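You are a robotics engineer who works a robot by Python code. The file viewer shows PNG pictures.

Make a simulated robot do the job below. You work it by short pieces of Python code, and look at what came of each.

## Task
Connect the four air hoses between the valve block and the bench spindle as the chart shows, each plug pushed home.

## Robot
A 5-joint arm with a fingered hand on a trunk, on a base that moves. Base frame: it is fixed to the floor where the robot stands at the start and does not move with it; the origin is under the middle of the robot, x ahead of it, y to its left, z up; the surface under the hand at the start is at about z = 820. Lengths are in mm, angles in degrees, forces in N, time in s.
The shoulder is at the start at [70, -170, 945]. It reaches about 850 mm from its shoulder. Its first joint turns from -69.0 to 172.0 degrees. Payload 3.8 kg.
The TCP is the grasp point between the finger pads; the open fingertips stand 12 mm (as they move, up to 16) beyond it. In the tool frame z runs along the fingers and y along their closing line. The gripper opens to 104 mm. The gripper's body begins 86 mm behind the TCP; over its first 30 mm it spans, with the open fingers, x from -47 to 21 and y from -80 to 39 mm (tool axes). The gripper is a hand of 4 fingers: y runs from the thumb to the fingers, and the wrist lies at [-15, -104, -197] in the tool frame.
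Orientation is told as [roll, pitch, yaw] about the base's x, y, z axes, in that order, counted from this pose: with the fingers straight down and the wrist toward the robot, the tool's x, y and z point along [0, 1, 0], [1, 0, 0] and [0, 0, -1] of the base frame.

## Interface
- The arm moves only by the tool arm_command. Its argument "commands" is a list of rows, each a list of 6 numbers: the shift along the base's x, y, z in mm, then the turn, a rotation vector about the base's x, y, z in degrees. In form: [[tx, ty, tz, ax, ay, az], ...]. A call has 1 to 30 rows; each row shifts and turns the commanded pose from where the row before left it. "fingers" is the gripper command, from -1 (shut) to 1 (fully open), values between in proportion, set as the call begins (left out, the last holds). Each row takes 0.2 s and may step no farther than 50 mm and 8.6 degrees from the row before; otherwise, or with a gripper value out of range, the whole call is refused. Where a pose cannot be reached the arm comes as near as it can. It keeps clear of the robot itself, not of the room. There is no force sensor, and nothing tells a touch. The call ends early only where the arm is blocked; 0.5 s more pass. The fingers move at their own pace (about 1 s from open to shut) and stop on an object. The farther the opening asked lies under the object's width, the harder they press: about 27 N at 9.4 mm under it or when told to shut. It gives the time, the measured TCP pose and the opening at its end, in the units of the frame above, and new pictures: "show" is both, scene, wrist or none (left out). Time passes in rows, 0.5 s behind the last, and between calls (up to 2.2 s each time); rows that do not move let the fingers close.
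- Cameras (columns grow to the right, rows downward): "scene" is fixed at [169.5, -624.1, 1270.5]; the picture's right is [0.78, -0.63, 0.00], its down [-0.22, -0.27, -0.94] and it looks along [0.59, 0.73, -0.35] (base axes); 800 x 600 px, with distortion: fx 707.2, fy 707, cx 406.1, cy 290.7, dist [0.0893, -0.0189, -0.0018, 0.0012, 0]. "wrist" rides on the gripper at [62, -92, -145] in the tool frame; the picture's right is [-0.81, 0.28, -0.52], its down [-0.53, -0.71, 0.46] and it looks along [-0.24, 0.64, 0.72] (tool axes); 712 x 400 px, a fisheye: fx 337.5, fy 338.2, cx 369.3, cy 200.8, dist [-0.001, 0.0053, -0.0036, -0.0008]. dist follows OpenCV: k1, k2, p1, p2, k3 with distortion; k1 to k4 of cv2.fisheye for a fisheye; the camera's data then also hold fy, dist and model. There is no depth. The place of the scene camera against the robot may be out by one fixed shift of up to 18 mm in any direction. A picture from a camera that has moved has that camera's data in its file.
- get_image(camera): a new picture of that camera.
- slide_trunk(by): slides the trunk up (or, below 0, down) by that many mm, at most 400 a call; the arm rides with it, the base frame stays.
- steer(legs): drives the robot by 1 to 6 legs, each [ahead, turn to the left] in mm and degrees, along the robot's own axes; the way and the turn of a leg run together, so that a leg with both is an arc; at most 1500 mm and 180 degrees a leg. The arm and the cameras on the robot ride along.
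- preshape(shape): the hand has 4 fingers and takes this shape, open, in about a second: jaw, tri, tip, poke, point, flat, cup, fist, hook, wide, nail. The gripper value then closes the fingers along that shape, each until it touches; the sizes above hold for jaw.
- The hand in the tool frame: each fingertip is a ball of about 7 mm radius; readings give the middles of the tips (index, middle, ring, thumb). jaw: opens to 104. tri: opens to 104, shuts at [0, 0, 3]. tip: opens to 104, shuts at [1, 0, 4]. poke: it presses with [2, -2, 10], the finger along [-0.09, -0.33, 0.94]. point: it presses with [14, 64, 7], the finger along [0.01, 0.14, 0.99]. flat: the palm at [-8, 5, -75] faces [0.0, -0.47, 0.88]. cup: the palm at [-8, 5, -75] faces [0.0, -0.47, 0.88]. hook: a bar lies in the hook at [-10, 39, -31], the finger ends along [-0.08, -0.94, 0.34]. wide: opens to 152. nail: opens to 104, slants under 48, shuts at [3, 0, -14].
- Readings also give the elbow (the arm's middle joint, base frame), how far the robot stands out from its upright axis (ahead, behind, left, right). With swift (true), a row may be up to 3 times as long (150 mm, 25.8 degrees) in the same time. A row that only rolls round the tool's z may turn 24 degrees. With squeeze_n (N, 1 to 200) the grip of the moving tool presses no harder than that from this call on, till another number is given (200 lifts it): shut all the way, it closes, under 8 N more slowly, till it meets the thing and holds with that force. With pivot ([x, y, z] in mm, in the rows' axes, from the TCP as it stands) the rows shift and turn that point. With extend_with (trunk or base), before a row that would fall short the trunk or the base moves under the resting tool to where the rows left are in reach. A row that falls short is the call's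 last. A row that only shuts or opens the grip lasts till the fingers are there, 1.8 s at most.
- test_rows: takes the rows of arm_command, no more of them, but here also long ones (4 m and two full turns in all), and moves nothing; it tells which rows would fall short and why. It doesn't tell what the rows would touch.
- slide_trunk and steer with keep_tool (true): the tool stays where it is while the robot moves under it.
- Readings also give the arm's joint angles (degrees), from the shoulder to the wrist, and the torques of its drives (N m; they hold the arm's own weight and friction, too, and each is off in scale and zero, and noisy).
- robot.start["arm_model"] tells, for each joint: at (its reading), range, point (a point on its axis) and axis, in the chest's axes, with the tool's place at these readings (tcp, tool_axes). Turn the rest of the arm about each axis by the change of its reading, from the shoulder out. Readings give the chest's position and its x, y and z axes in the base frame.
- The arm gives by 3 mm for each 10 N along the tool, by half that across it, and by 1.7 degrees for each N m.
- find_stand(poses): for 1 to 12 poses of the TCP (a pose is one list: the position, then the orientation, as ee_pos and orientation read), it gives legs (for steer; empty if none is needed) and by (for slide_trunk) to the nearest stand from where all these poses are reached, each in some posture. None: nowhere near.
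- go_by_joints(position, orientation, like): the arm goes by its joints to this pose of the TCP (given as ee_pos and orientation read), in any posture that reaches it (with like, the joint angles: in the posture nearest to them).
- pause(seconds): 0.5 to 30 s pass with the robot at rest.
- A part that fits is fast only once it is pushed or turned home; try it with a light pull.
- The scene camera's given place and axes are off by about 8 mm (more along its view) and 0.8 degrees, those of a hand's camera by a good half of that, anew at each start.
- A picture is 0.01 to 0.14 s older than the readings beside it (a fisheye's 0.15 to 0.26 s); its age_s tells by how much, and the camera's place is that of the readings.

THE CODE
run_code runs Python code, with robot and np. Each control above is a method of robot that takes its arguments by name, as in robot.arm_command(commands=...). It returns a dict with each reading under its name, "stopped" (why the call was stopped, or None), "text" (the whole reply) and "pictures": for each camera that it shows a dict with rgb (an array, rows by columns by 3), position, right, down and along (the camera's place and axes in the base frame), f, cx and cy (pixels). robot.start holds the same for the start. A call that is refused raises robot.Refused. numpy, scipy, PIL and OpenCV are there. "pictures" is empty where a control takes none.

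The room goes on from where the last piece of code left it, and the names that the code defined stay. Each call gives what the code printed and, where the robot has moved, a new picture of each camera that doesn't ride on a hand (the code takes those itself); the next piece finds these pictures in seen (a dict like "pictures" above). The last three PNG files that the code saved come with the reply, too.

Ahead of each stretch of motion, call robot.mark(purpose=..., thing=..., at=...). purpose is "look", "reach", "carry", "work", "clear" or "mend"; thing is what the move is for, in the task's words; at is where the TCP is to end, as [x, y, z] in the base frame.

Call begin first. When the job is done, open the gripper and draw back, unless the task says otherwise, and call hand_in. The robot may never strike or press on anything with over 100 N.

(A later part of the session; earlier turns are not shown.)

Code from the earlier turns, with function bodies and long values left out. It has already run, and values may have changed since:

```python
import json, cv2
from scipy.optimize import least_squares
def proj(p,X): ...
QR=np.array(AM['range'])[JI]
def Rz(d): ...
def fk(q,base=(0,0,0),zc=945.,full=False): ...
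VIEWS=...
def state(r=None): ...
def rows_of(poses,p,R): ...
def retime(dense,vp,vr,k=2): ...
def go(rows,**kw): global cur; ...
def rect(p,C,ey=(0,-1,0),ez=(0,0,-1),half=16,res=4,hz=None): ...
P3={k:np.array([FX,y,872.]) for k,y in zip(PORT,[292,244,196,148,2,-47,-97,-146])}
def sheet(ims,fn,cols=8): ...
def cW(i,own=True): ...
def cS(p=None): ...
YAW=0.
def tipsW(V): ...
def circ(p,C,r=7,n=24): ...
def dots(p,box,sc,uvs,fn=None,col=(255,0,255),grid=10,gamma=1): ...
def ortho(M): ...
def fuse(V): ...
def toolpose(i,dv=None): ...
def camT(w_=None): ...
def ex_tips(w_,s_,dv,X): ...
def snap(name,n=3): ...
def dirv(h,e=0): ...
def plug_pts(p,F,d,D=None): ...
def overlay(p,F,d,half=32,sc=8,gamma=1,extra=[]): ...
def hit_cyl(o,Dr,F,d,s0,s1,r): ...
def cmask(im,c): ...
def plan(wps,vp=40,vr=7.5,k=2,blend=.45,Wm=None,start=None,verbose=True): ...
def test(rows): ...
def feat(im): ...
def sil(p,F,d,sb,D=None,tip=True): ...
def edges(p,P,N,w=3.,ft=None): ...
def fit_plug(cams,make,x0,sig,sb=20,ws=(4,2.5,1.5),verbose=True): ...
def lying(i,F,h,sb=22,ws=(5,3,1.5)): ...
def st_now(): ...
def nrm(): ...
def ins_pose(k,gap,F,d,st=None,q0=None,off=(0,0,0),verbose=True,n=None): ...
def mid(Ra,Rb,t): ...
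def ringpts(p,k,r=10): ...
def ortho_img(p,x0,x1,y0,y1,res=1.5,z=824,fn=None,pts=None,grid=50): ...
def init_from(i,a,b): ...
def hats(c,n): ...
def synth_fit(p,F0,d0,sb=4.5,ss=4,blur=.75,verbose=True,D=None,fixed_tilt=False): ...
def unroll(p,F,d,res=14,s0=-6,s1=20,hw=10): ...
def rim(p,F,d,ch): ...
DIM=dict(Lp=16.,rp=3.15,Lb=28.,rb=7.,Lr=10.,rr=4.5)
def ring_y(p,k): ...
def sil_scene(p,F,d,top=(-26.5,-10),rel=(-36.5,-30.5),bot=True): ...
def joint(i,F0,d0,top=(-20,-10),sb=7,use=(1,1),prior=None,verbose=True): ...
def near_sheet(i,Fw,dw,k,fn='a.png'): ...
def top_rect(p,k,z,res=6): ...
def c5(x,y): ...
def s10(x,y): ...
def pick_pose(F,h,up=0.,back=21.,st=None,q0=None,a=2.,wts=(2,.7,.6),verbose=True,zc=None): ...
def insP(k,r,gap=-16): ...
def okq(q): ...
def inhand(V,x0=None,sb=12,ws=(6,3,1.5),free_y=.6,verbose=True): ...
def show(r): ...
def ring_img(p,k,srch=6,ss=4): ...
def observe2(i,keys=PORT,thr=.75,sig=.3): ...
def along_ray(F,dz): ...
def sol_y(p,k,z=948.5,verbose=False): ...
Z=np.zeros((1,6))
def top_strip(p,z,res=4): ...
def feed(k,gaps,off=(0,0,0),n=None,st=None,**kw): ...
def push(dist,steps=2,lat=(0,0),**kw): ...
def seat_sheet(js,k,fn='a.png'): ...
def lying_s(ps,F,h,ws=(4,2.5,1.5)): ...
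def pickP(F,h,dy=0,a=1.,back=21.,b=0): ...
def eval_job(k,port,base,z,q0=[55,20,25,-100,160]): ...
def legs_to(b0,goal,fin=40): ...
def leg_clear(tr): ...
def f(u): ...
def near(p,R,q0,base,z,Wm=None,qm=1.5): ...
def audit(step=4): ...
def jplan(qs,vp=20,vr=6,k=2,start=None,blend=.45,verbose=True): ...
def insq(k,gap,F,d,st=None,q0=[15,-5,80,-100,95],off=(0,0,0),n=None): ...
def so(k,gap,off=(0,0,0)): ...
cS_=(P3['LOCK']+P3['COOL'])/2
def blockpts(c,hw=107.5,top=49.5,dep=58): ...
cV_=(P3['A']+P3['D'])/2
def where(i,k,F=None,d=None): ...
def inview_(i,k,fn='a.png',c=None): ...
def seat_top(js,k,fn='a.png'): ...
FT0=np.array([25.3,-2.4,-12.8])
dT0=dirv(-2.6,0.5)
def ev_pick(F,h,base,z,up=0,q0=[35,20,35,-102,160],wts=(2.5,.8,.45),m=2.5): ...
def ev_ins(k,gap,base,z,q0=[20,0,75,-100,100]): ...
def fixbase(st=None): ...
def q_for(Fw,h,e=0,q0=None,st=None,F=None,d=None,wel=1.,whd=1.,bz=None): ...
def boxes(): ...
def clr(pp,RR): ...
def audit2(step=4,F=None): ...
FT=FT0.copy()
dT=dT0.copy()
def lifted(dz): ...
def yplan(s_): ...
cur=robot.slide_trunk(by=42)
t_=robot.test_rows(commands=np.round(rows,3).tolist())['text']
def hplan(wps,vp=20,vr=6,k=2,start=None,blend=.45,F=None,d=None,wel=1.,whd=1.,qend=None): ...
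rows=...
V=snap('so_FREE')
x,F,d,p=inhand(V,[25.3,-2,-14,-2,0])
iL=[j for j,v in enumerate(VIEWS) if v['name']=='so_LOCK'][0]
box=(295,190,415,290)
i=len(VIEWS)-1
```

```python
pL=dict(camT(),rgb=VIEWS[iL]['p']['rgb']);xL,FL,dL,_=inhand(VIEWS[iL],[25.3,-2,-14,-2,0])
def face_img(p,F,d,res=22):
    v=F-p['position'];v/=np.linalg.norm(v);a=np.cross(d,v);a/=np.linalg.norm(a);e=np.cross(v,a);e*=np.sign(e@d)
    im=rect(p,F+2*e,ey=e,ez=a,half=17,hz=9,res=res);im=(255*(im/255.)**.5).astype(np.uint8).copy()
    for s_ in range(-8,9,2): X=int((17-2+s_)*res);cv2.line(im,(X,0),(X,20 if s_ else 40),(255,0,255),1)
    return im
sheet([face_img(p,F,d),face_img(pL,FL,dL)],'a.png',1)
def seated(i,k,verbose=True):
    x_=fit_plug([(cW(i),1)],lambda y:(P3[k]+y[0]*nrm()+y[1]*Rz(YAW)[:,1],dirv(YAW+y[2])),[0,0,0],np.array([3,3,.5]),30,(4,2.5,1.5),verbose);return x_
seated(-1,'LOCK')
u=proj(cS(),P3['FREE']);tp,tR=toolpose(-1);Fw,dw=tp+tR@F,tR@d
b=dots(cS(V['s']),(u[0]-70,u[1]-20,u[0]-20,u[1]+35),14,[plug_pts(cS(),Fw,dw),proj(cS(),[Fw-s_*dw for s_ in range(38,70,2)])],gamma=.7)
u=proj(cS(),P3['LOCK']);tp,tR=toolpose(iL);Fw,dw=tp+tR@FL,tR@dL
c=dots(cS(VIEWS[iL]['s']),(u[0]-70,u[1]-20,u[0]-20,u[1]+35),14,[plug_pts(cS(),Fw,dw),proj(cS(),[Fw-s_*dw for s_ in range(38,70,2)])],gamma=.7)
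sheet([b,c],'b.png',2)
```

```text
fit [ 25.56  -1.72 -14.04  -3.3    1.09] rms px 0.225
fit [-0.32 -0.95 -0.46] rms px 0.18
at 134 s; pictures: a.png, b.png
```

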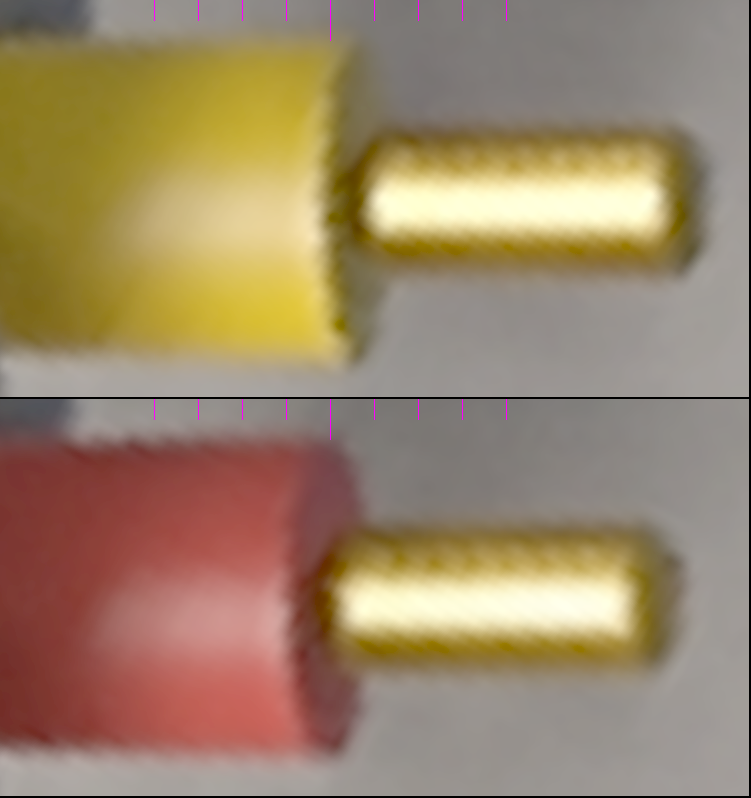

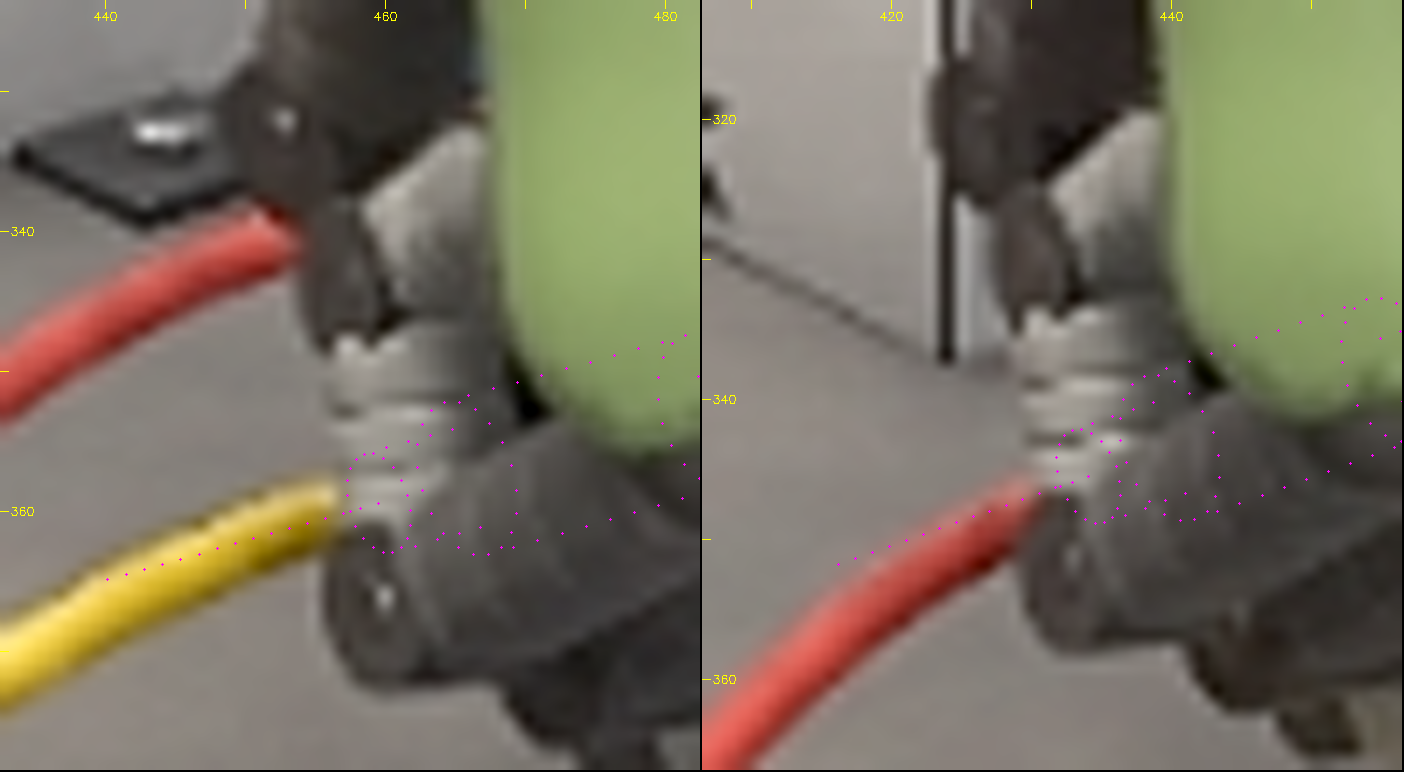

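```python
ix=lambda n:[j for j,v in enumerate(VIEWS) if v['name']==n][-1]
def pin_fit(V,x0):
    x,F,d,p=inhand(V,x0,verbose=False);return F,d,p
ims=[]
for n_,ch in (('at_rR',0),('shut_rR',0),('so_LOCK',0),('at_yR',0),('shut_yR',0),('lift_yR',0),('so_FREE',0)):
    Fq,dq,pq=pin_fit(VIEWS[ix(n_)],[25.3,-2,-14,-2,0])
    lvl=np.degrees(np.arcsin((pq['position']-Fq)[0]/np.linalg.norm(pq['position']-Fq)))
    print(n_,'rim',np.round(rim(pq,Fq,dq,0),2),np.round(rim(pq,Fq,dq,1),2),'if along tool x',lvl.round(1),Fq)
    im=face_img(pq,Fq,dq,res=18)[:,120:];im=im.copy();cv2.putText(im,n_,(300,20),0,.6,(255,255,0));ims.append(im)
sheet(ims,'a.png',3)
```

```text
at_rR rim [28.64  1.98 14.86  0.43] [ 7.45 -0.49 14.86  0.48] if along tool x 13.2 [ 24.53  -2.89 -14.04]
shut_rR rim [31.68  2.37 15.21  0.46] [34.83  2.63 15.21  0.45] if along tool x 12.9 [ 25.62  -2.77 -15.77]
so_LOCK rim [13.05 -0.42 13.74  0.05] [13.82 -0.35 13.74  0.13] if along tool x 12.8 [ 25.56  -2.99 -13.62]
at_yR rim [31.32  2.71 15.72  0.57] [30.88  2.69 15.72  0.57] if along tool x 13.4 [ 25.25  -6.81 -18.31]
shut_yR rim [31.37  2.65 17.35  0.5 ] [31.54  2.67 17.35  0.5 ] if along tool x 12.9 [ 26.56  -3.99 -19.36]
lift_yR rim [24.91  1.62 16.79  0.5 ] [ 4.79 -0.74 16.79  0.52] if along tool x 12.8 [ 26.49  -4.18 -18.29]
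so_FREE rim [10.26  0.88 12.22  0.05] [10.15  0.87 12.22  0.05] if along tool x 13.1 [ 24.73  -1.6  -14.09]
at 134 s; pictures: a.png
```

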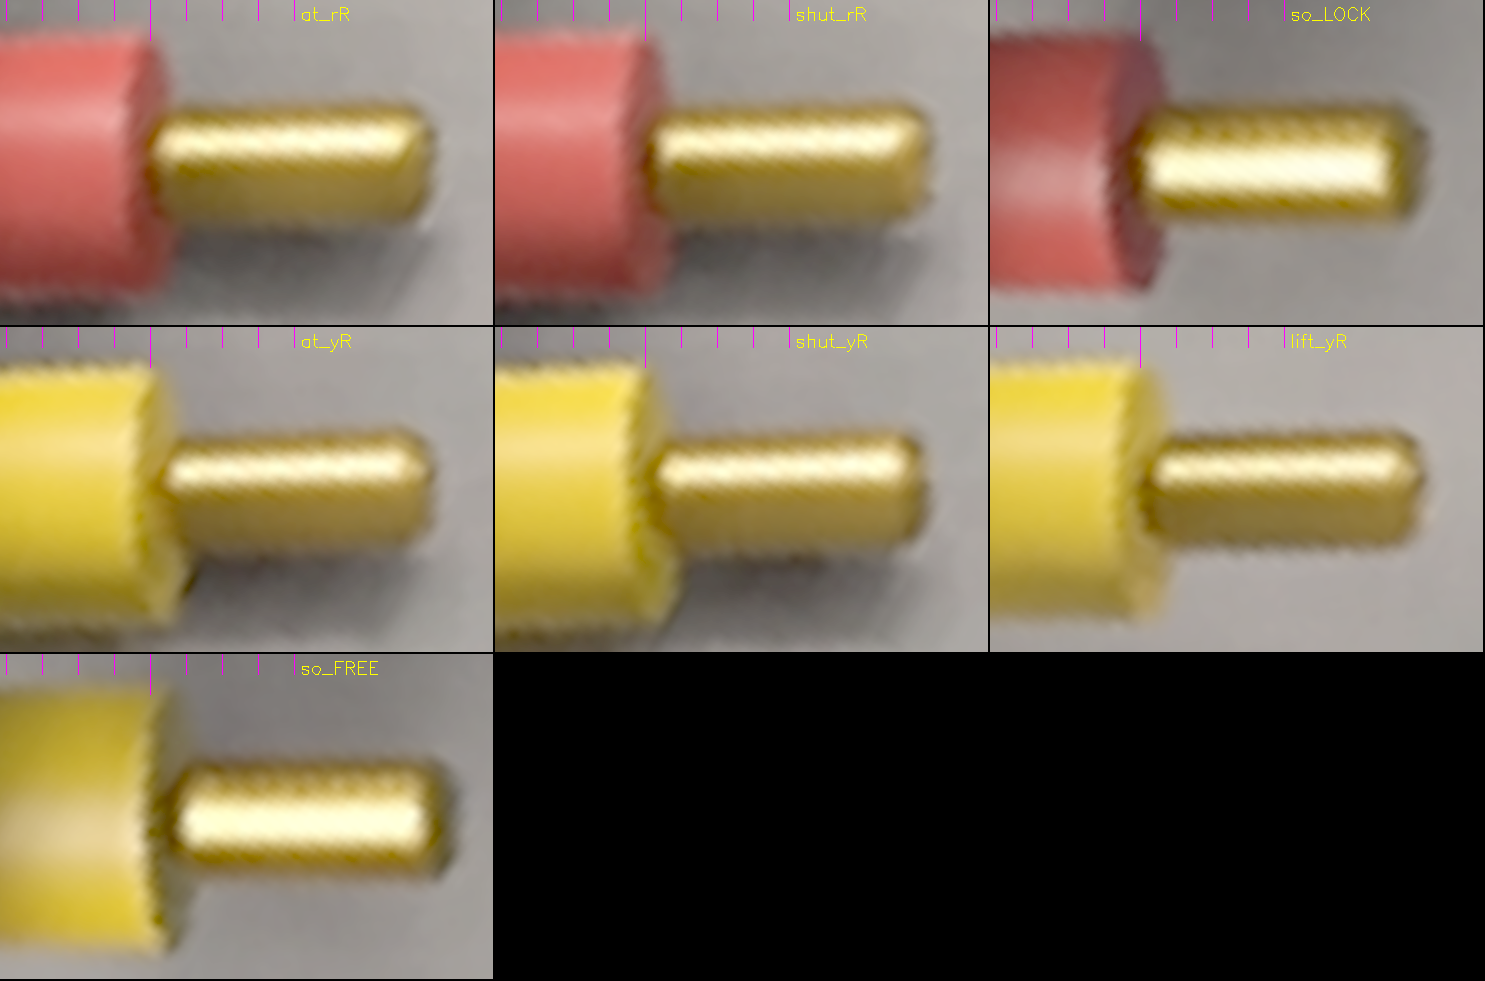

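```python
FT=along_ray(F+0.7*d,1.2);dT=dirv(1.8,1.3);print(FT);where(-1,'FREE')
r=feed('FREE',[16,9,4],off=(0,-.4,0))
V=snap('near_FREE');where(-1,'FREE');seated(-1,'LOCK')
i=len(VIEWS)-1;p=dict(camT(),rgb=V['p']['rgb'])
dots(cW(i),(220,170,430,340),6,[proj(cW(i),blockpts(cS_)),plug_pts(p,FT,dT),ringpts(cW(i),'FREE',4),plug_pts(cW(i),P3['LOCK'],nrm())],'a.png',grid=50);
```

```text
[ 25.1   -0.75 -12.88]
face rel. port [-38.11  -2.3   -1.08] pin [-22.16  -3.13  -1.99] head -3.0 el -3.2
first row [ 6.36  0.48 -0.33 -0.1  -3.24  2.95]
t 134.7 stop None p [753.4, -41.7, 859.3] o [2.6, 37.3, -89.0] w 7.5 tips [[4.3, 10.0, -12.9], [3.4, -13.6, -15.0]] 
 q [ 20.9  -0.4  76.1 -94.9  90.7] tau [11.15  0.61  5.84 -0.2  -0.14] chest [224.6, 90.3, 1380.0] base [224.3, 92.4, -0.1]
 NOTE ["joints allow a turn about the tool's z of: [10.0, -10.0]"]
face rel. port [-19.78   0.78   1.02] pin [-3.78  0.79  1.  ] head 0.0 el -0.1
fit [-2.9  -0.68 -0.53] rms px 0.195
at 135 s; pictures: scene, a.png
```

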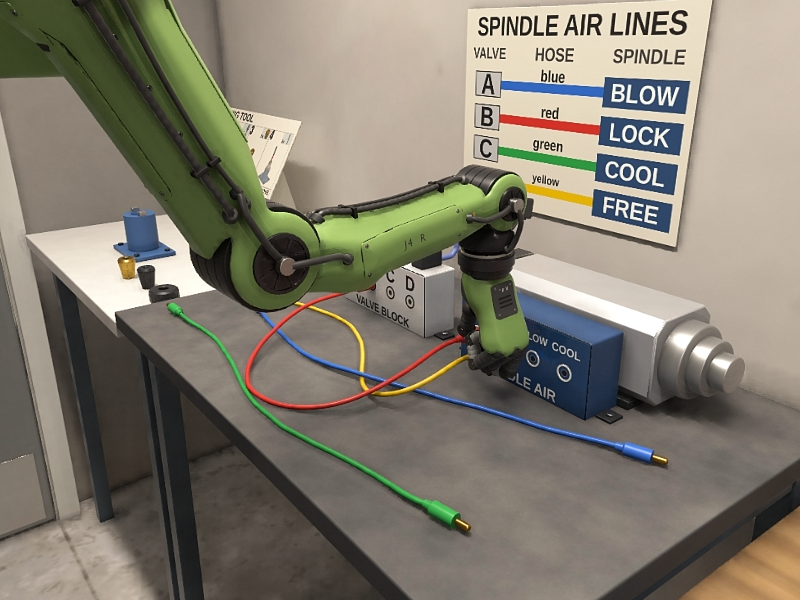

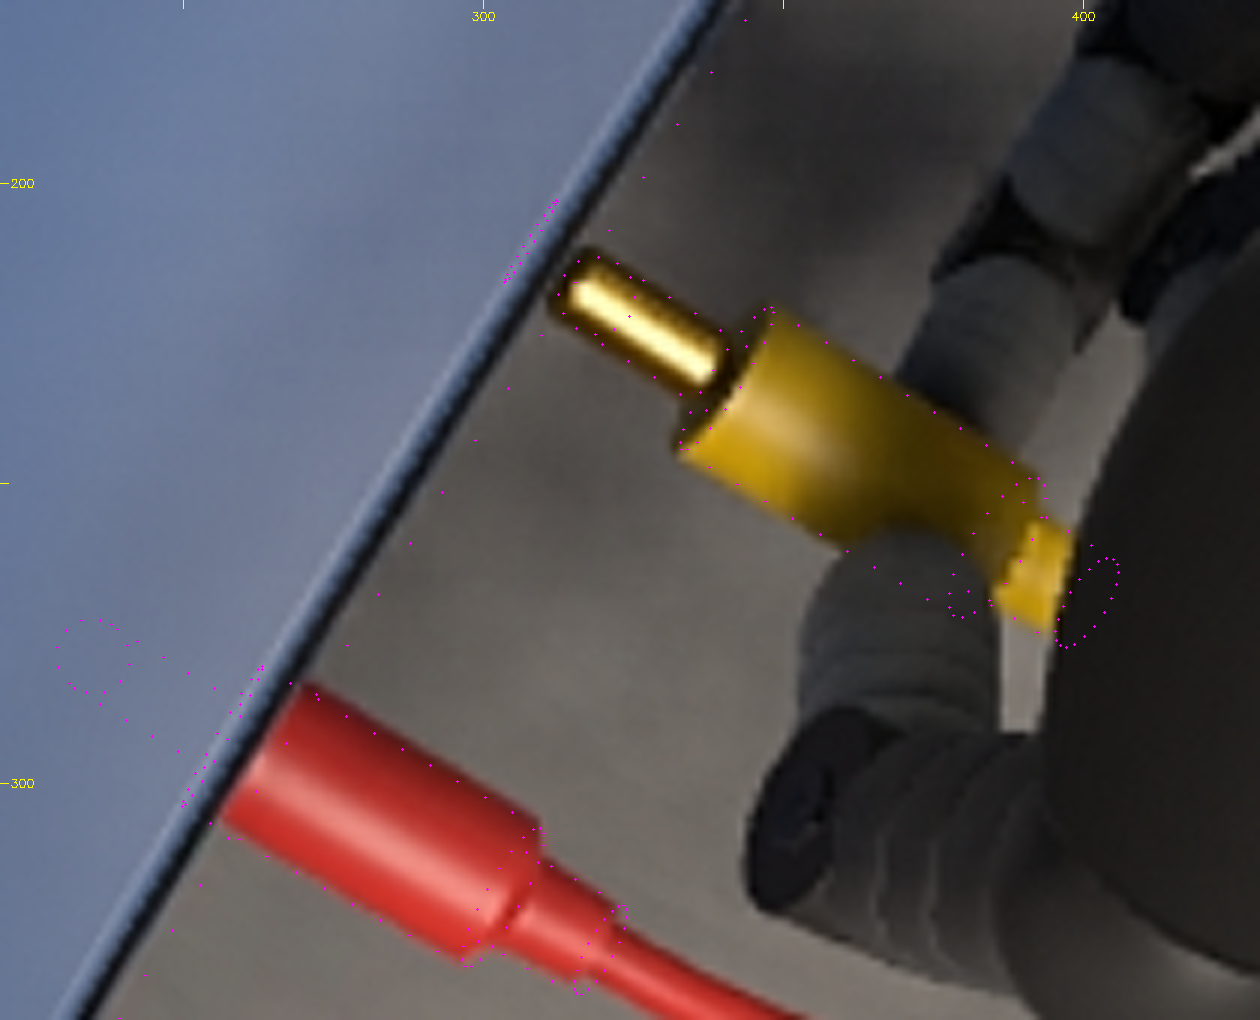

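```python
robot.mark(purpose='work',thing='yellow hose plug into the FREE port',at=[777,-42,859])
r=feed('FREE',[1.5,-1,-3.5,-6,-9],off=(0,-.1,.3),squeeze_n=14)
V=snap('in_FREE');where(-1,'FREE');seated(-1,'LOCK');inview_(-1,'FREE')
```

```text
first row [ 2.28 -0.93 -0.75 -0.06 -0.05 -0.03]
t 136.1 stop None p [760.3, -41.8, 855.3] o [2.3, 37.3, -89.4] w 7.5 tips [[2.6, 10.5, -13.2], [1.2, -13.5, -15.3]] 
 q [ 22.8  -0.2  72.4 -93.5  90.7] tau [16.94  0.38  8.58  2.3   0.14] chest [223.3, 90.1, 1381.9] base [224.1, 92.4, -0.1]
 NOTE ["joints allow a turn about the tool's z of: [10.0, -10.0]"]
face rel. port [-12.83  -0.38  -3.11] pin [ 3.17 -0.43 -3.22] head -0.2 el -0.4
fit [ 0.88  0.46 -0.25] rms px 0.235
at 136 s; pictures: scene, a.png
```

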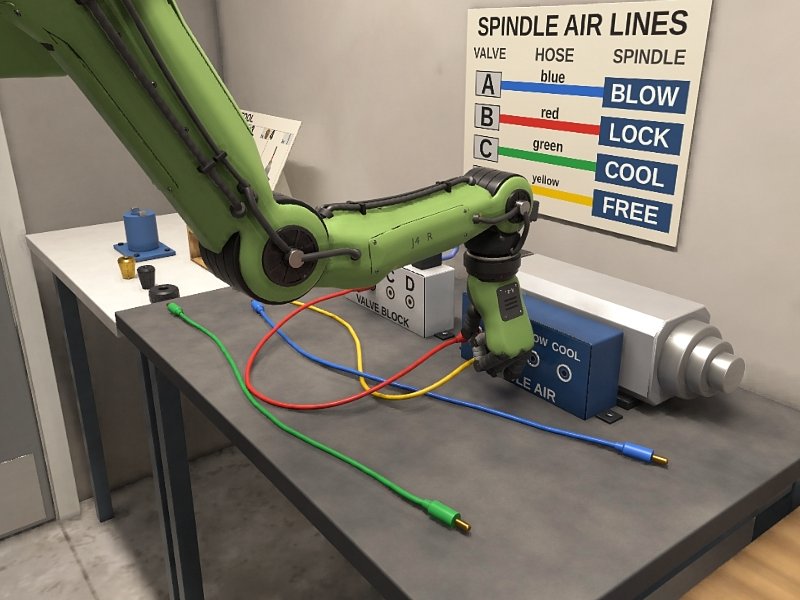

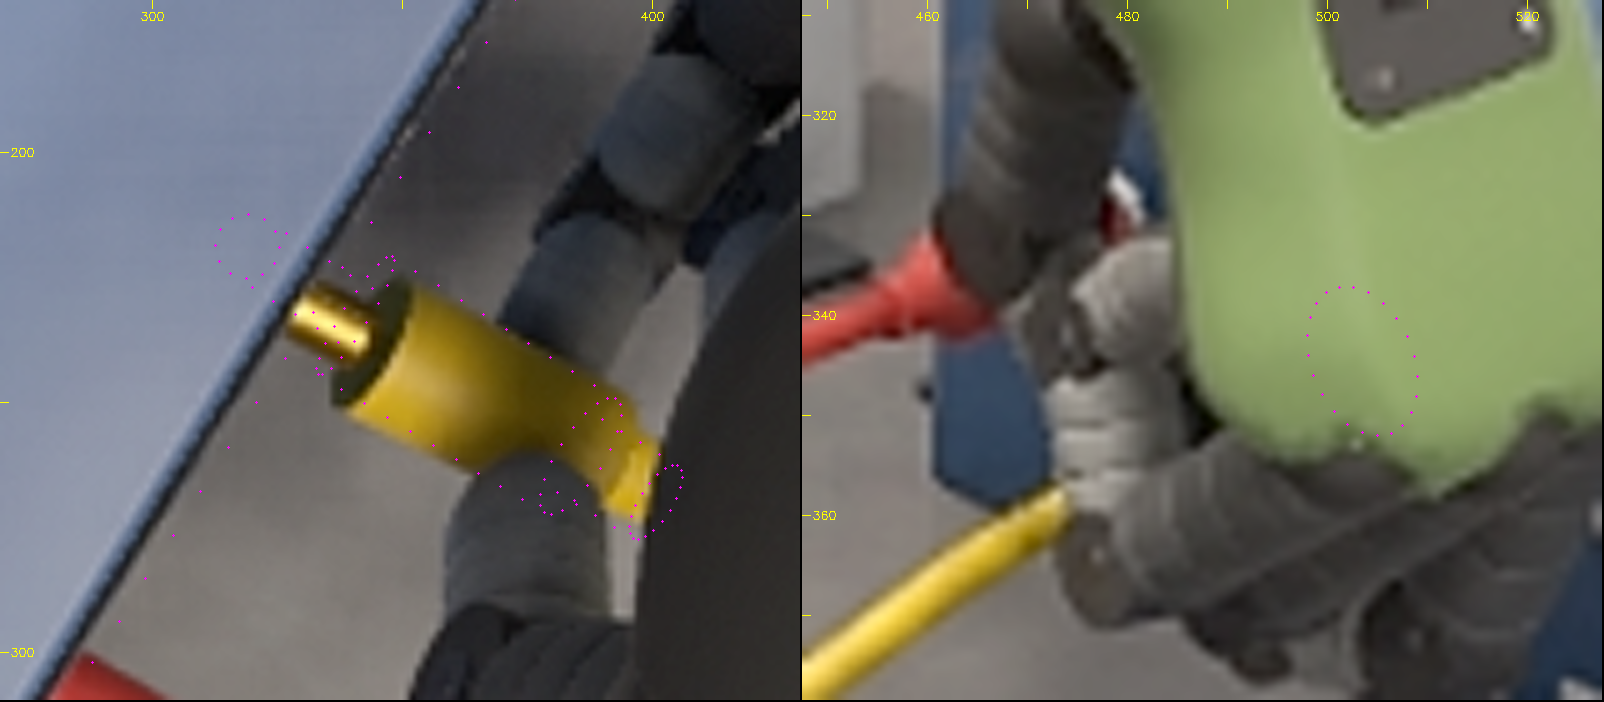

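```python
i=len(VIEWS)-1;p=dict(camT(),rgb=V['p']['rgb'])
dots(p,(310,205,410,285),12,[np.zeros((1,2))],'b.png',gamma=.6,grid=5);
```

```text
at 136 s; pictures: b.png
```

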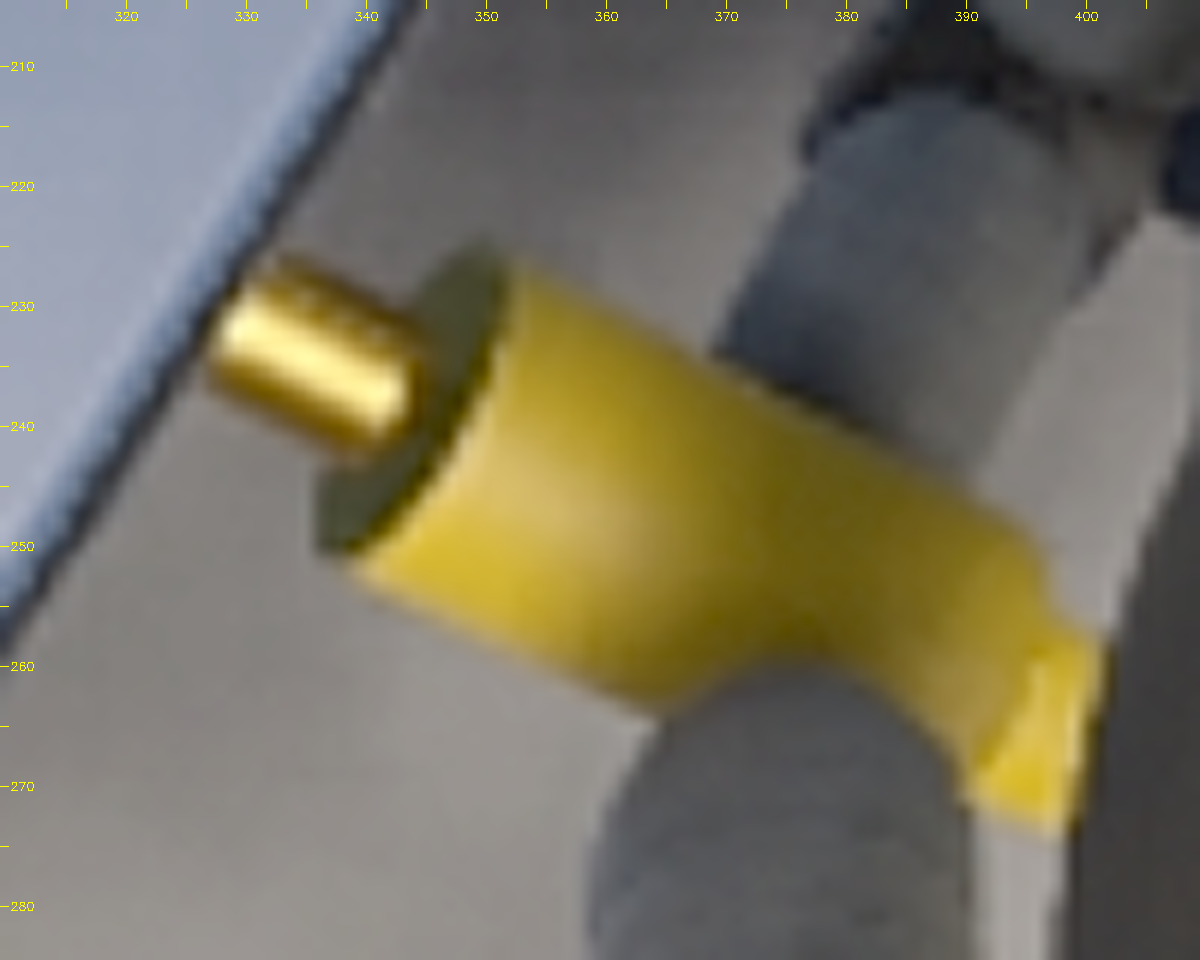

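```python
def sil2(p,F,d,pin=(2.5,13),sb=11,tip=True,far=True):
    D=DIM;v=F-p['position'];a=np.cross(d,v);a/=np.linalg.norm(a);vv=v/np.linalg.norm(v);f=d-(d@vv)*vv;f/=np.linalg.norm(f);b=np.cross(d,a);b*=np.sign(b@vv);P=[];N=[];G=[]
    for sg in (1,-1):
        for s_ in np.linspace(*pin,7): P.append(F+s_*d+sg*D['rp']*a);N.append(sg*a);G.append(0)
        for s_ in np.linspace(-sb,-2,9): P.append(F+s_*d+sg*D['rb']*a);N.append(sg*a);G.append(1)
    for c in np.linspace(-.88,.88,17): P.append(F+D['rb']*(c*a-np.sqrt(1-c*c)*b));N.append(-f);G.append(2)
    if far:
        for c in (-.9,-.8,-.7,-.62,.62,.7,.8,.9): P.append(F+D['rb']*(c*a+np.sqrt(1-c*c)*b));N.append(f);G.append(3)
    return np.array(P),np.array(N),np.array(G)
def lum(im):
    im=im.astype(float);l=np.sqrt(im+4)/16;return l
def inhand2(V,F0,d0,pin=(2.5,13),far=False,dy=.85,verbose=True):
    "outline and near rim; the axis is tied to the plane between the fingertips; edge offsets are free"
    p=dict(camT(),rgb=V['p']['rgb']);T=np.array(V['r']['fingertips']);m=(T[0]+T[3])/2;ft=feat(p['rgb']);fl=lum(p['rgb'])
    x=np.r_[F0,np.degrees([np.arctan2(d0[1],d0[0]),np.arcsin(d0[2])]),0,0,0];x0=x.copy();mk=lambda y:(y[:3],dirv(y[3],y[4]))
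    for w_ in (4,2.5,1.5,1.5):
        P,N,G=sil2(p,*mk(x),pin,far=far);u,n,g=edges(p,P,N,w_,ft);u2,n2,g2=edges(p,P,N,min(w_,2.5),fl);s_=G>=2;u[s_],n[s_],g[s_]=u2[s_],n2[s_],g2[s_]
        def res(y):
            F,d=mk(y);P,N,G=sil2(p,F,d,pin,far=far);e=((proj(p,P)-u)*n).sum(1)+np.array([y[5],y[6],0,y[7]])[G]
            pin_=F+d*(m[0]-F[0])/d[0]
            return np.r_[e*np.minimum(g/.05,1)/.3,(pin_[1]-m[1]-dy)/.1,y[5:]/.7,(y[3:5]-x0[3:5])/15]
        o=least_squares(res,x,loss='cauchy',f_scale=1.5);x=o.x
    F,d=mk(x);th=np.degrees(np.arcsin((p['position']-F)@d/np.linalg.norm(p['position']-F)))
    if verbose: print(V['name'],x.round(2),'th %.1f'%th,'pinch',(F+d*(m[0]-F[0])/d[0]-m).round(2),'sd',np.sqrt(np.diag(np.linalg.inv(o.jac.T@o.jac)))[:5].round(2),'rms',(.3*np.sqrt((o.fun[:len(G)]**2).mean())).round(2))
    inhand2.u=u;return F,d,p
ims=[]
for n_,F0_,d0_,pin,k in (('so_B2',[22.9,-2.2,-11.9],dirv(-2.6,.5),(2.5,13),'B'),('near_B2',[22.9,-2.2,-11.9],dirv(-2.6,.5),(2.5,13),'B'),('so_LOCK',FT0,dT0,(2.5,13),'LOCK'),('near_LOCK',FT0,dT0,(2.5,9),'LOCK'),('so_FREE',FT,dT,(2.5,13),'FREE'),('near_FREE',FT,dT,(2.5,13),'FREE'),('in_FREE',[24.3,-4.5,-15],dirv(-6,-3),(2.5,7),'FREE')):
    Fq,dq,pq=inhand2(VIEWS[ix(n_)],np.array(F0_,float),d0_,pin,far=n_=='in_FREE');where(ix(n_),k,Fq,dq)
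    ims.append(dots(pq,(305,205,395,275),6,[plug_pts(pq,Fq,dq)],gamma=.6))
sheet(ims,'a.png',3)
```

```text
so_B2 [18.73  3.1  -4.61 14.74 23.54  0.3   0.49  0.  ] th -13.3 pinch [0.   0.85 1.55] sd [0.45 0.45 0.65 1.78 2.13] rms 0.46
face rel. port [-66.28  -3.06  -9.27] pin [-52.11  -6.59 -15.8 ] head -12.6 el -23.4
near_B2 [ 21.78  -1.23 -10.37   0.05   5.27   0.05   0.08   0.  ] th 9.4 pinch [-0.    0.85  1.33] sd [0.48 0.52 0.75 1.46 2.16] rms 0.38
face rel. port [-21.83  -1.36  -0.82] pin [-5.9  -1.87 -2.27] head -1.8 el -5.2
so_LOCK [ 24.89  -2.25 -12.59  -2.67   2.08  -0.07   0.13   0.  ] th 12.7 pinch [ 0.    0.85 -0.07] sd [0.39 0.45 0.65 1.13 1.68] rms 0.15
face rel. port [-37.62   1.78   0.25] pin [-21.63   2.21  -0.14] head 1.6 el -1.4
near_LOCK [ 24.83  -2.14 -12.67  -2.39   1.57  -0.17   0.14   0.  ] th 13.0 pinch [0.   0.85 0.05] sd [0.4  0.46 0.66 1.17 1.71] rms 0.16
face rel. port [-20.09   0.01  -0.62] pin [-4.1   0.06 -1.04] head 0.2 el -1.5
so_FREE [ 25.    -0.01 -11.73   2.56   2.33  -0.05   0.38   0.  ] th 9.4 pinch [-0.    0.85  1.35] sd [0.35 0.4  0.58 1.08 1.53] rms 0.13
face rel. port [-38.23  -2.2   -2.45] pin [-22.3   -3.01  -3.71] head -2.9 el -4.5
near_FREE [ 25.14  -0.08 -11.8    2.35   1.52  -0.11   0.44   0.  ] th 10.1 pinch [0.   0.85 1.59] sd [0.34 0.39 0.58 1.06 1.5 ] rms 0.16
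face rel. port [-19.7    0.9   -0.25] pin [-3.7   0.82 -0.41] head -0.3 el -0.6
in_FREE [ 22.22  -2.5  -12.76  -5.21  -1.39  -0.16   0.4    0.97] th 17.9 pinch [-0.    0.85  1.99] sd [0.35 0.4  0.56 0.99 1.46] rms 0.17
face rel. port [-15.75   1.06  -2.24] pin [ 0.13  2.11 -0.57] head 3.8 el 6.0
at 136 s; pictures: a.png
```

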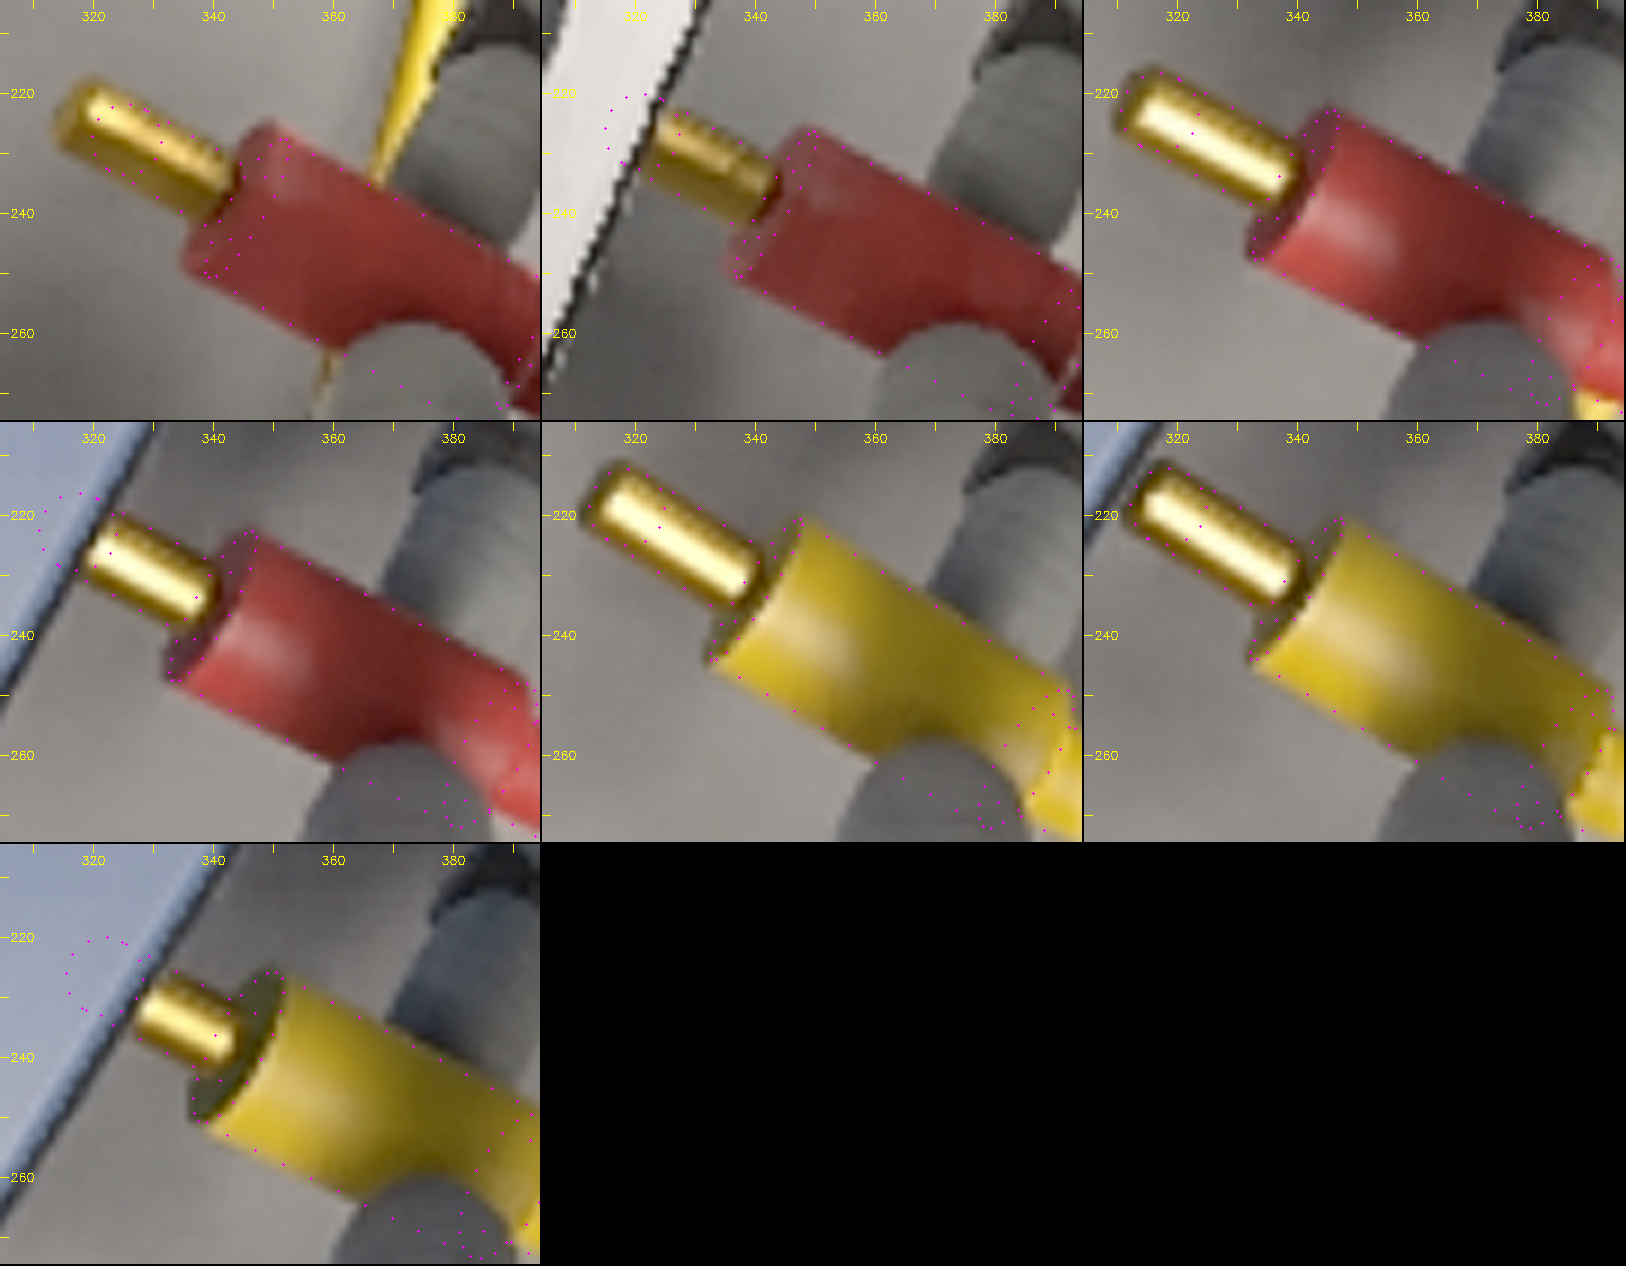

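```python
robot.mark(purpose='mend',thing='yellow plug, tip caught on the rim of the FREE port',at=[754,-42,858])
r=push(-11.5,steps=2)
V=snap('back_FREE')
Fq,dq,pq=inhand2(V,np.array([23.5,-2,-12.5]),dirv(-3,-1),(2.5,11),far=True);where(-1,'FREE',Fq,dq);seated(-1,'LOCK')
i=len(VIEWS)-1
dots(cW(i),(220,170,430,340),6,[proj(cW(i),blockpts(cS_)),plug_pts(pq,Fq,dq),ringpts(cW(i),'FREE',4),plug_pts(cW(i),P3['LOCK'],nrm())],'a.png',grid=50,gamma=.7);
```

```text
t 137.2 stop None p [756.4, -42.3, 858.2] o [2.8, 37.2, -89.0] w 7.4 tips [[3.8, 9.6, -13.1], [3.5, -13.5, -14.9]] 
 q [ 21.2  -0.2  75.4 -94.3  90.7] tau [11.43  1.    5.6  -0.15 -0.19] chest [226.2, 90.2, 1380.9] base [224.5, 92.4, -0.1]
 NOTE ["joints allow a turn about the tool's z of: [10.0, -10.0]"]
back_FREE [ 24.63   0.93 -10.91   5.54   3.6   -0.05   0.41  -1.03] th 6.7 pinch [-0.    0.85  1.76] sd [0.37 0.41 0.6  1.17 1.6 ] rms 0.18
face rel. port [-17.47  -0.54  -2.75] pin [-1.51 -0.98 -3.88] head -1.6 el -4.1
fit [-3.29 -0.48 -0.27] rms px 0.225
at 137 s; pictures: scene, a.png
```

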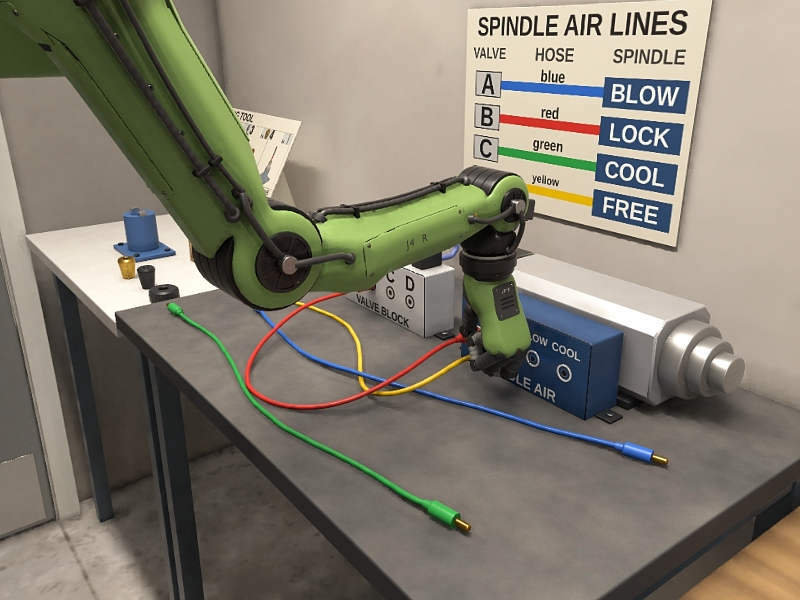

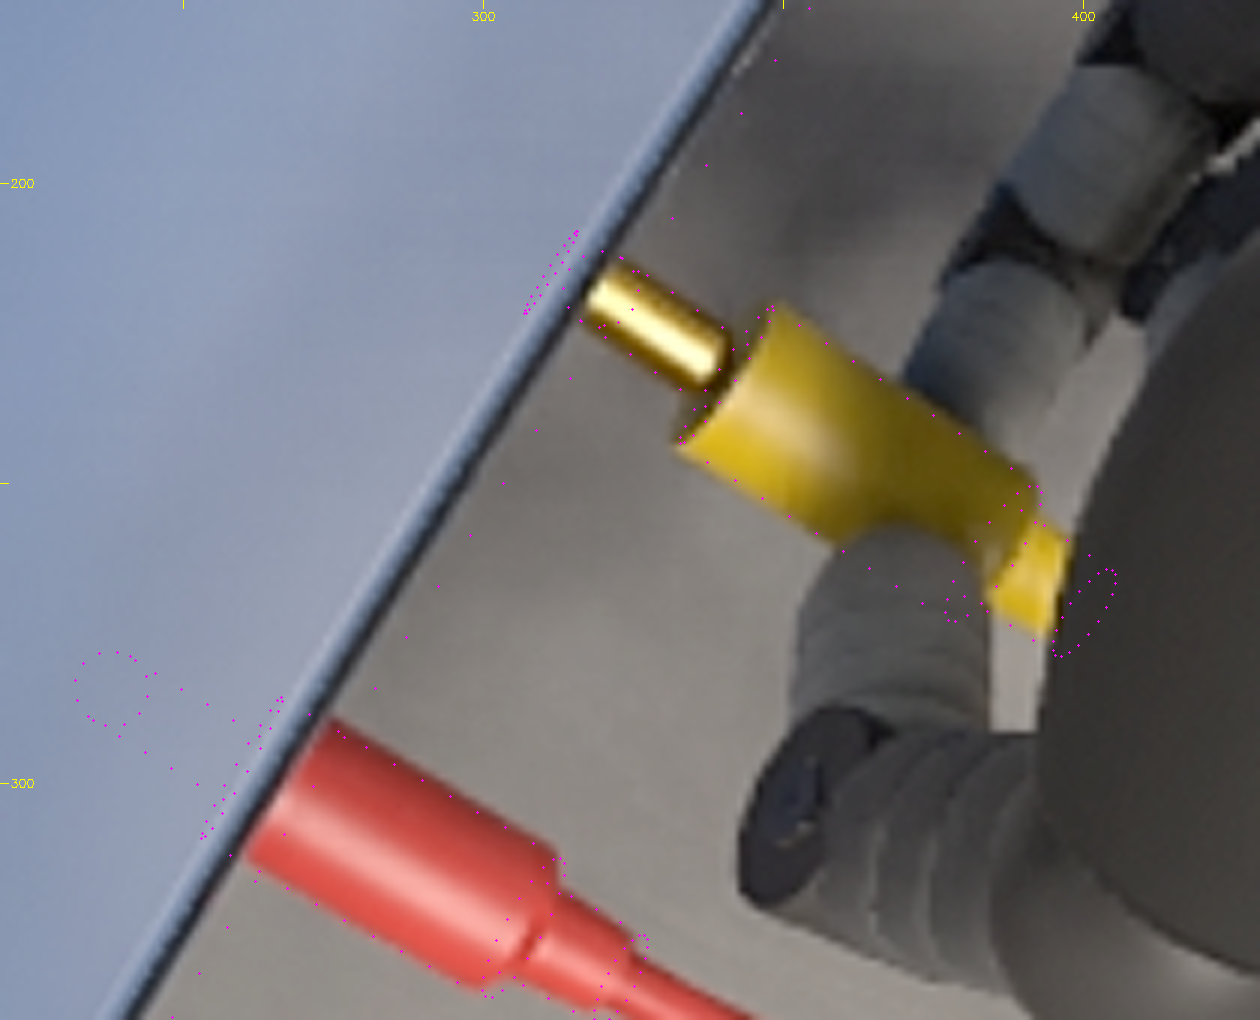

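```python
for far in (False,True):
    Fq,dq,pq=inhand2(V,np.array([24.6,.5,-11.5]),dirv(4,2),(2.5,10.5),far=far);where(-1,'FREE',Fq,dq)
print(rim(pq,Fq,dq,0),rim(pq,Fq,dq,1))
ims=[];ims2=[]
for n_ in ('near_LOCK','near_FREE','in_FREE','back_FREE'):
    j=ix(n_);k=n_.split('_')[1]
    F0_,d0_={'near_LOCK':(FT0,dT0),'in_FREE':(np.array([22.2,-2.5,-12.8]),dirv(-5,-1.4))}.get(n_,(Fq,dq))
    F_,d_,p_=inhand2(VIEWS[j],F0_,d0_,(2.5,7 if n_=='in_FREE' else 9),verbose=False);print(n_,np.round(rim(p_,F_,d_,0),2))
    im=face_img(p_,F_,d_,res=18)[:,120:520].copy();cv2.putText(im,n_,(250,20),0,.6,(255,255,0));ims.append(im)
    tp,tR=toolpose(j);Fw,dw=tp+tR@F_,tR@d_;u=proj(cS(),Fw-40*dw).round()
    ims2.append(dots(cS(VIEWS[j]['s']),(u[0]-18,u[1]-12,u[0]+7,u[1]+14),16,[plug_pts(cS(),Fw,dw),proj(cS(),[Fw-s_*dw for s_ in range(38,70,2)])],gamma=.7))
sheet(ims+ims2,'a.png',4)
```

```text
back_FREE [ 25.01   0.53 -11.49   4.37   2.01  -0.08   0.4    0.  ] th 8.6 pinch [-0.    0.85  1.75] sd [0.43 0.49 0.72 1.36 1.86] rms 0.18
face rel. port [-17.12  -0.57  -2.02] pin [-1.14 -1.02 -2.61] head -1.6 el -2.1
back_FREE [ 24.11   1.51 -10.13   7.28   5.81   0.06   0.5   -0.96] th 3.9 pinch [-0.    0.85  1.77] sd [0.48 0.5  0.75 1.53 2.09] rms 0.24
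face rel. port [-17.96  -0.53  -3.74] pin [-2.08 -0.98 -5.65] head -1.6 el -6.9
(np.float64(9.598852979415302), np.float64(0.47440344469395385), np.float64(3.941180130256116), np.float64(0.053621483493154695)) (np.float64(9.365570330811327), np.float64(0.4536719482925897), np.float64(3.941180130256116), np.float64(0.05742955185009604))
near_LOCK [14.71  0.06 12.99  0.07]
near_FREE [10.54 -0.08 10.02  0.05]
in_FREE [16.7  -0.15 16.6   0.06]
back_FREE [9.74 0.03 8.26 0.05]
at 137 s; pictures: a.png
```

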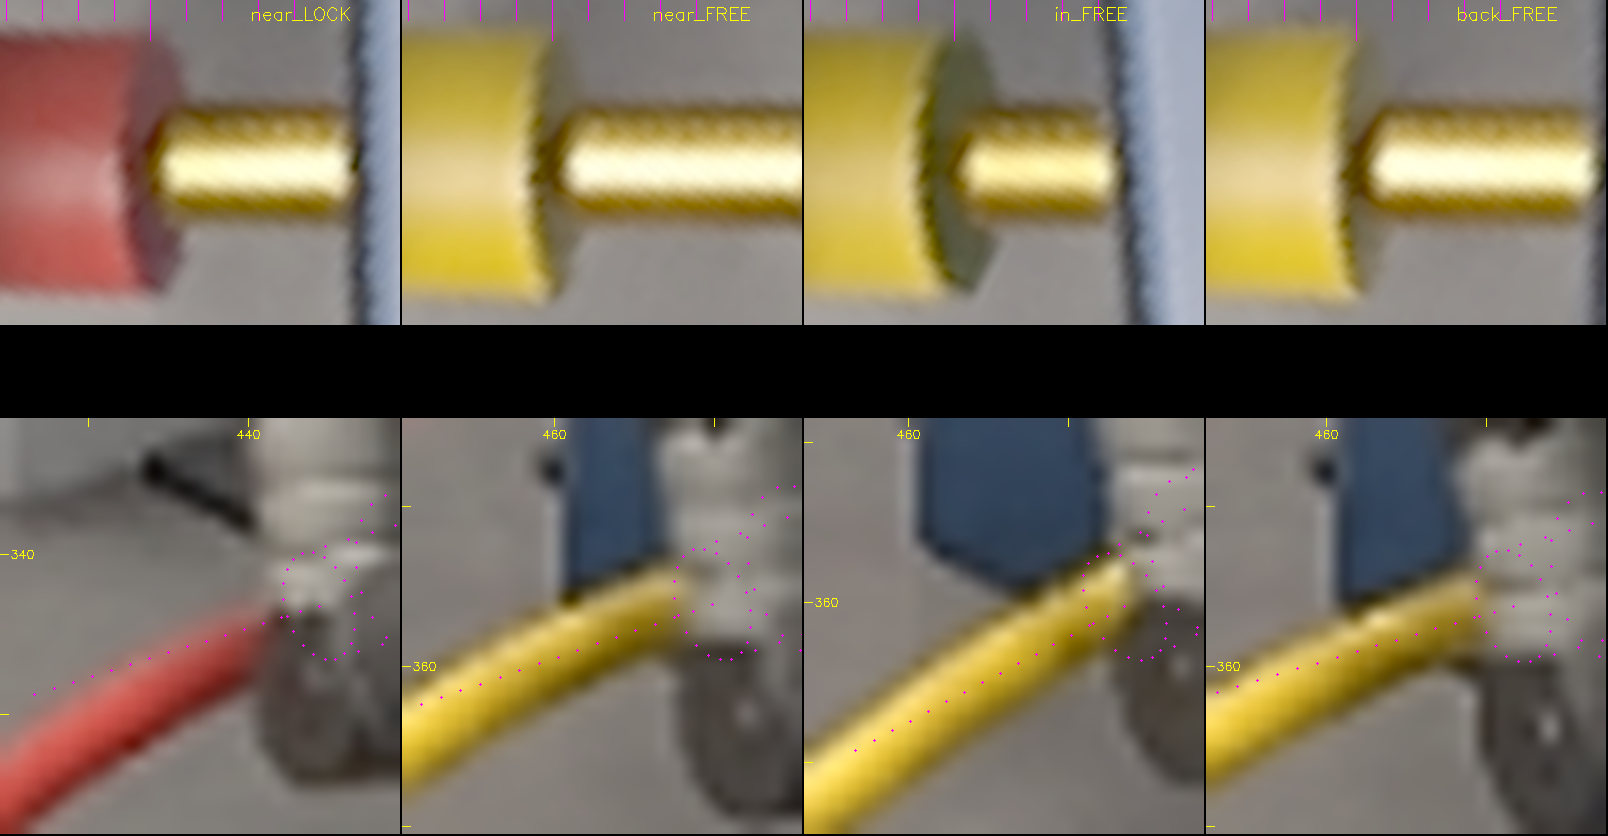

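```python
FT,dT,_=inhand2(V,np.array([24.6,.5,-11.5]),dirv(4,2),(2.5,10.5))
def nudge(steps,**kw):
    "shifts (along the port's axis, left, up), summed, from the commanded pose; the plug keeps its direction"
    p,R,q,b,z=state();B_=Rz(YAW);pf,Rf=fk(q,b,z);d=Rf@dT;P=[]
    for s_ in np.cumsum(np.array(steps,float),0):
        tgt=pf+Rf@FT+B_@s_
        o=least_squares(lambda qq:(lambda pp,RR:np.r_[pp+RR@FT-tgt,np.degrees(RR@dT-d)])(*fk(qq,b,z)),q);P.append(fk(o.x,b,z))
    return go(np.vstack([rows_of(P,pf,Rf),Z]),**kw)
def look(name,k,ref=None,pin=(2.5,7),fit=True):
    global V
    V=snap(name);i=len(VIEWS)-1;pq=dict(camT(),rgb=V['p']['rgb']);Fq,dq=FT,dT
    print('as held:',end=' ');where(-1,k)
    if fit: Fq,dq,pq=inhand2(V,FT,dT,pin);where(-1,k,Fq,dq)
    ex=[]
    if ref: print('ref',ref,seated(-1,ref,False).round(2));ex=[plug_pts(cW(i),P3[ref],nrm())]
    a=dots(cW(i),(240,180,420,340),5,[proj(cW(i),blockpts(cV_ if k in 'ABCD' else cS_)),plug_pts(pq,FT,dT),ringpts(cW(i),k,4)]+ex,grid=50,gamma=.7)
    tp,tR=toolpose(i);Fw,dw=tp+tR@Fq,tR@dq;u=proj(cS(),Fw-20*dw).round()
    b=dots(cS(V['s']),(u[0]-28,u[1]-25,u[0]+24,u[1]+25),16,[plug_pts(cS(),Fw,dw),proj(cS(),[Fw-s_*dw for s_ in range(38,70,2)]),ringpts(cS(),k)],gamma=.7)
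    sheet([a,b],'a.png',2);return Fq,dq
robot.mark(purpose='work',thing='yellow hose plug into the FREE port',at=[777,-42,859])
r=nudge([(0,.6,.9),(2,0,0),(2,0,0),(2,0,0)])
look('in2_FREE','FREE','LOCK');
```

```text
back_FREE [ 25.01   0.53 -11.49   4.37   2.01  -0.08   0.4    0.  ] th 8.6 pinch [-0.    0.85  1.75] sd [0.43 0.49 0.72 1.36 1.86] rms 0.18
t 138.6 stop None p [759.7, -41.8, 857.8] o [2.7, 37.3, -89.1] w 7.4 tips [[2.6, 9.9, -13.6], [3.5, -13.5, -14.9]] 
 q [ 22.1  -0.3  74.1 -94.1  90.7] tau [11.87  0.03  6.11  0.03 -0.15] chest [225.8, 90.1, 1380.9] base [224.3, 92.4, -0.1]
 NOTE ["joints allow a turn about the tool's z of: [10.0, -10.0]"]
as held: face rel. port [-13.86  -0.15  -1.92] pin [ 2.12 -0.62 -2.52] head -1.7 el -2.2
in2_FREE [ 25.2    1.16 -10.93   5.46   2.66  -0.13   0.43   0.  ] th 7.3 pinch [0.   0.85 2.28] sd [0.34 0.39 0.58 1.06 1.47] rms 0.21
face rel. port [-13.63  -0.32  -2.74] pin [ 2.33 -0.92 -3.67] head -2.2 el -3.3
ref LOCK [ 0.69 -0.49 -0.03]
at 139 s; pictures: scene, a.png
```

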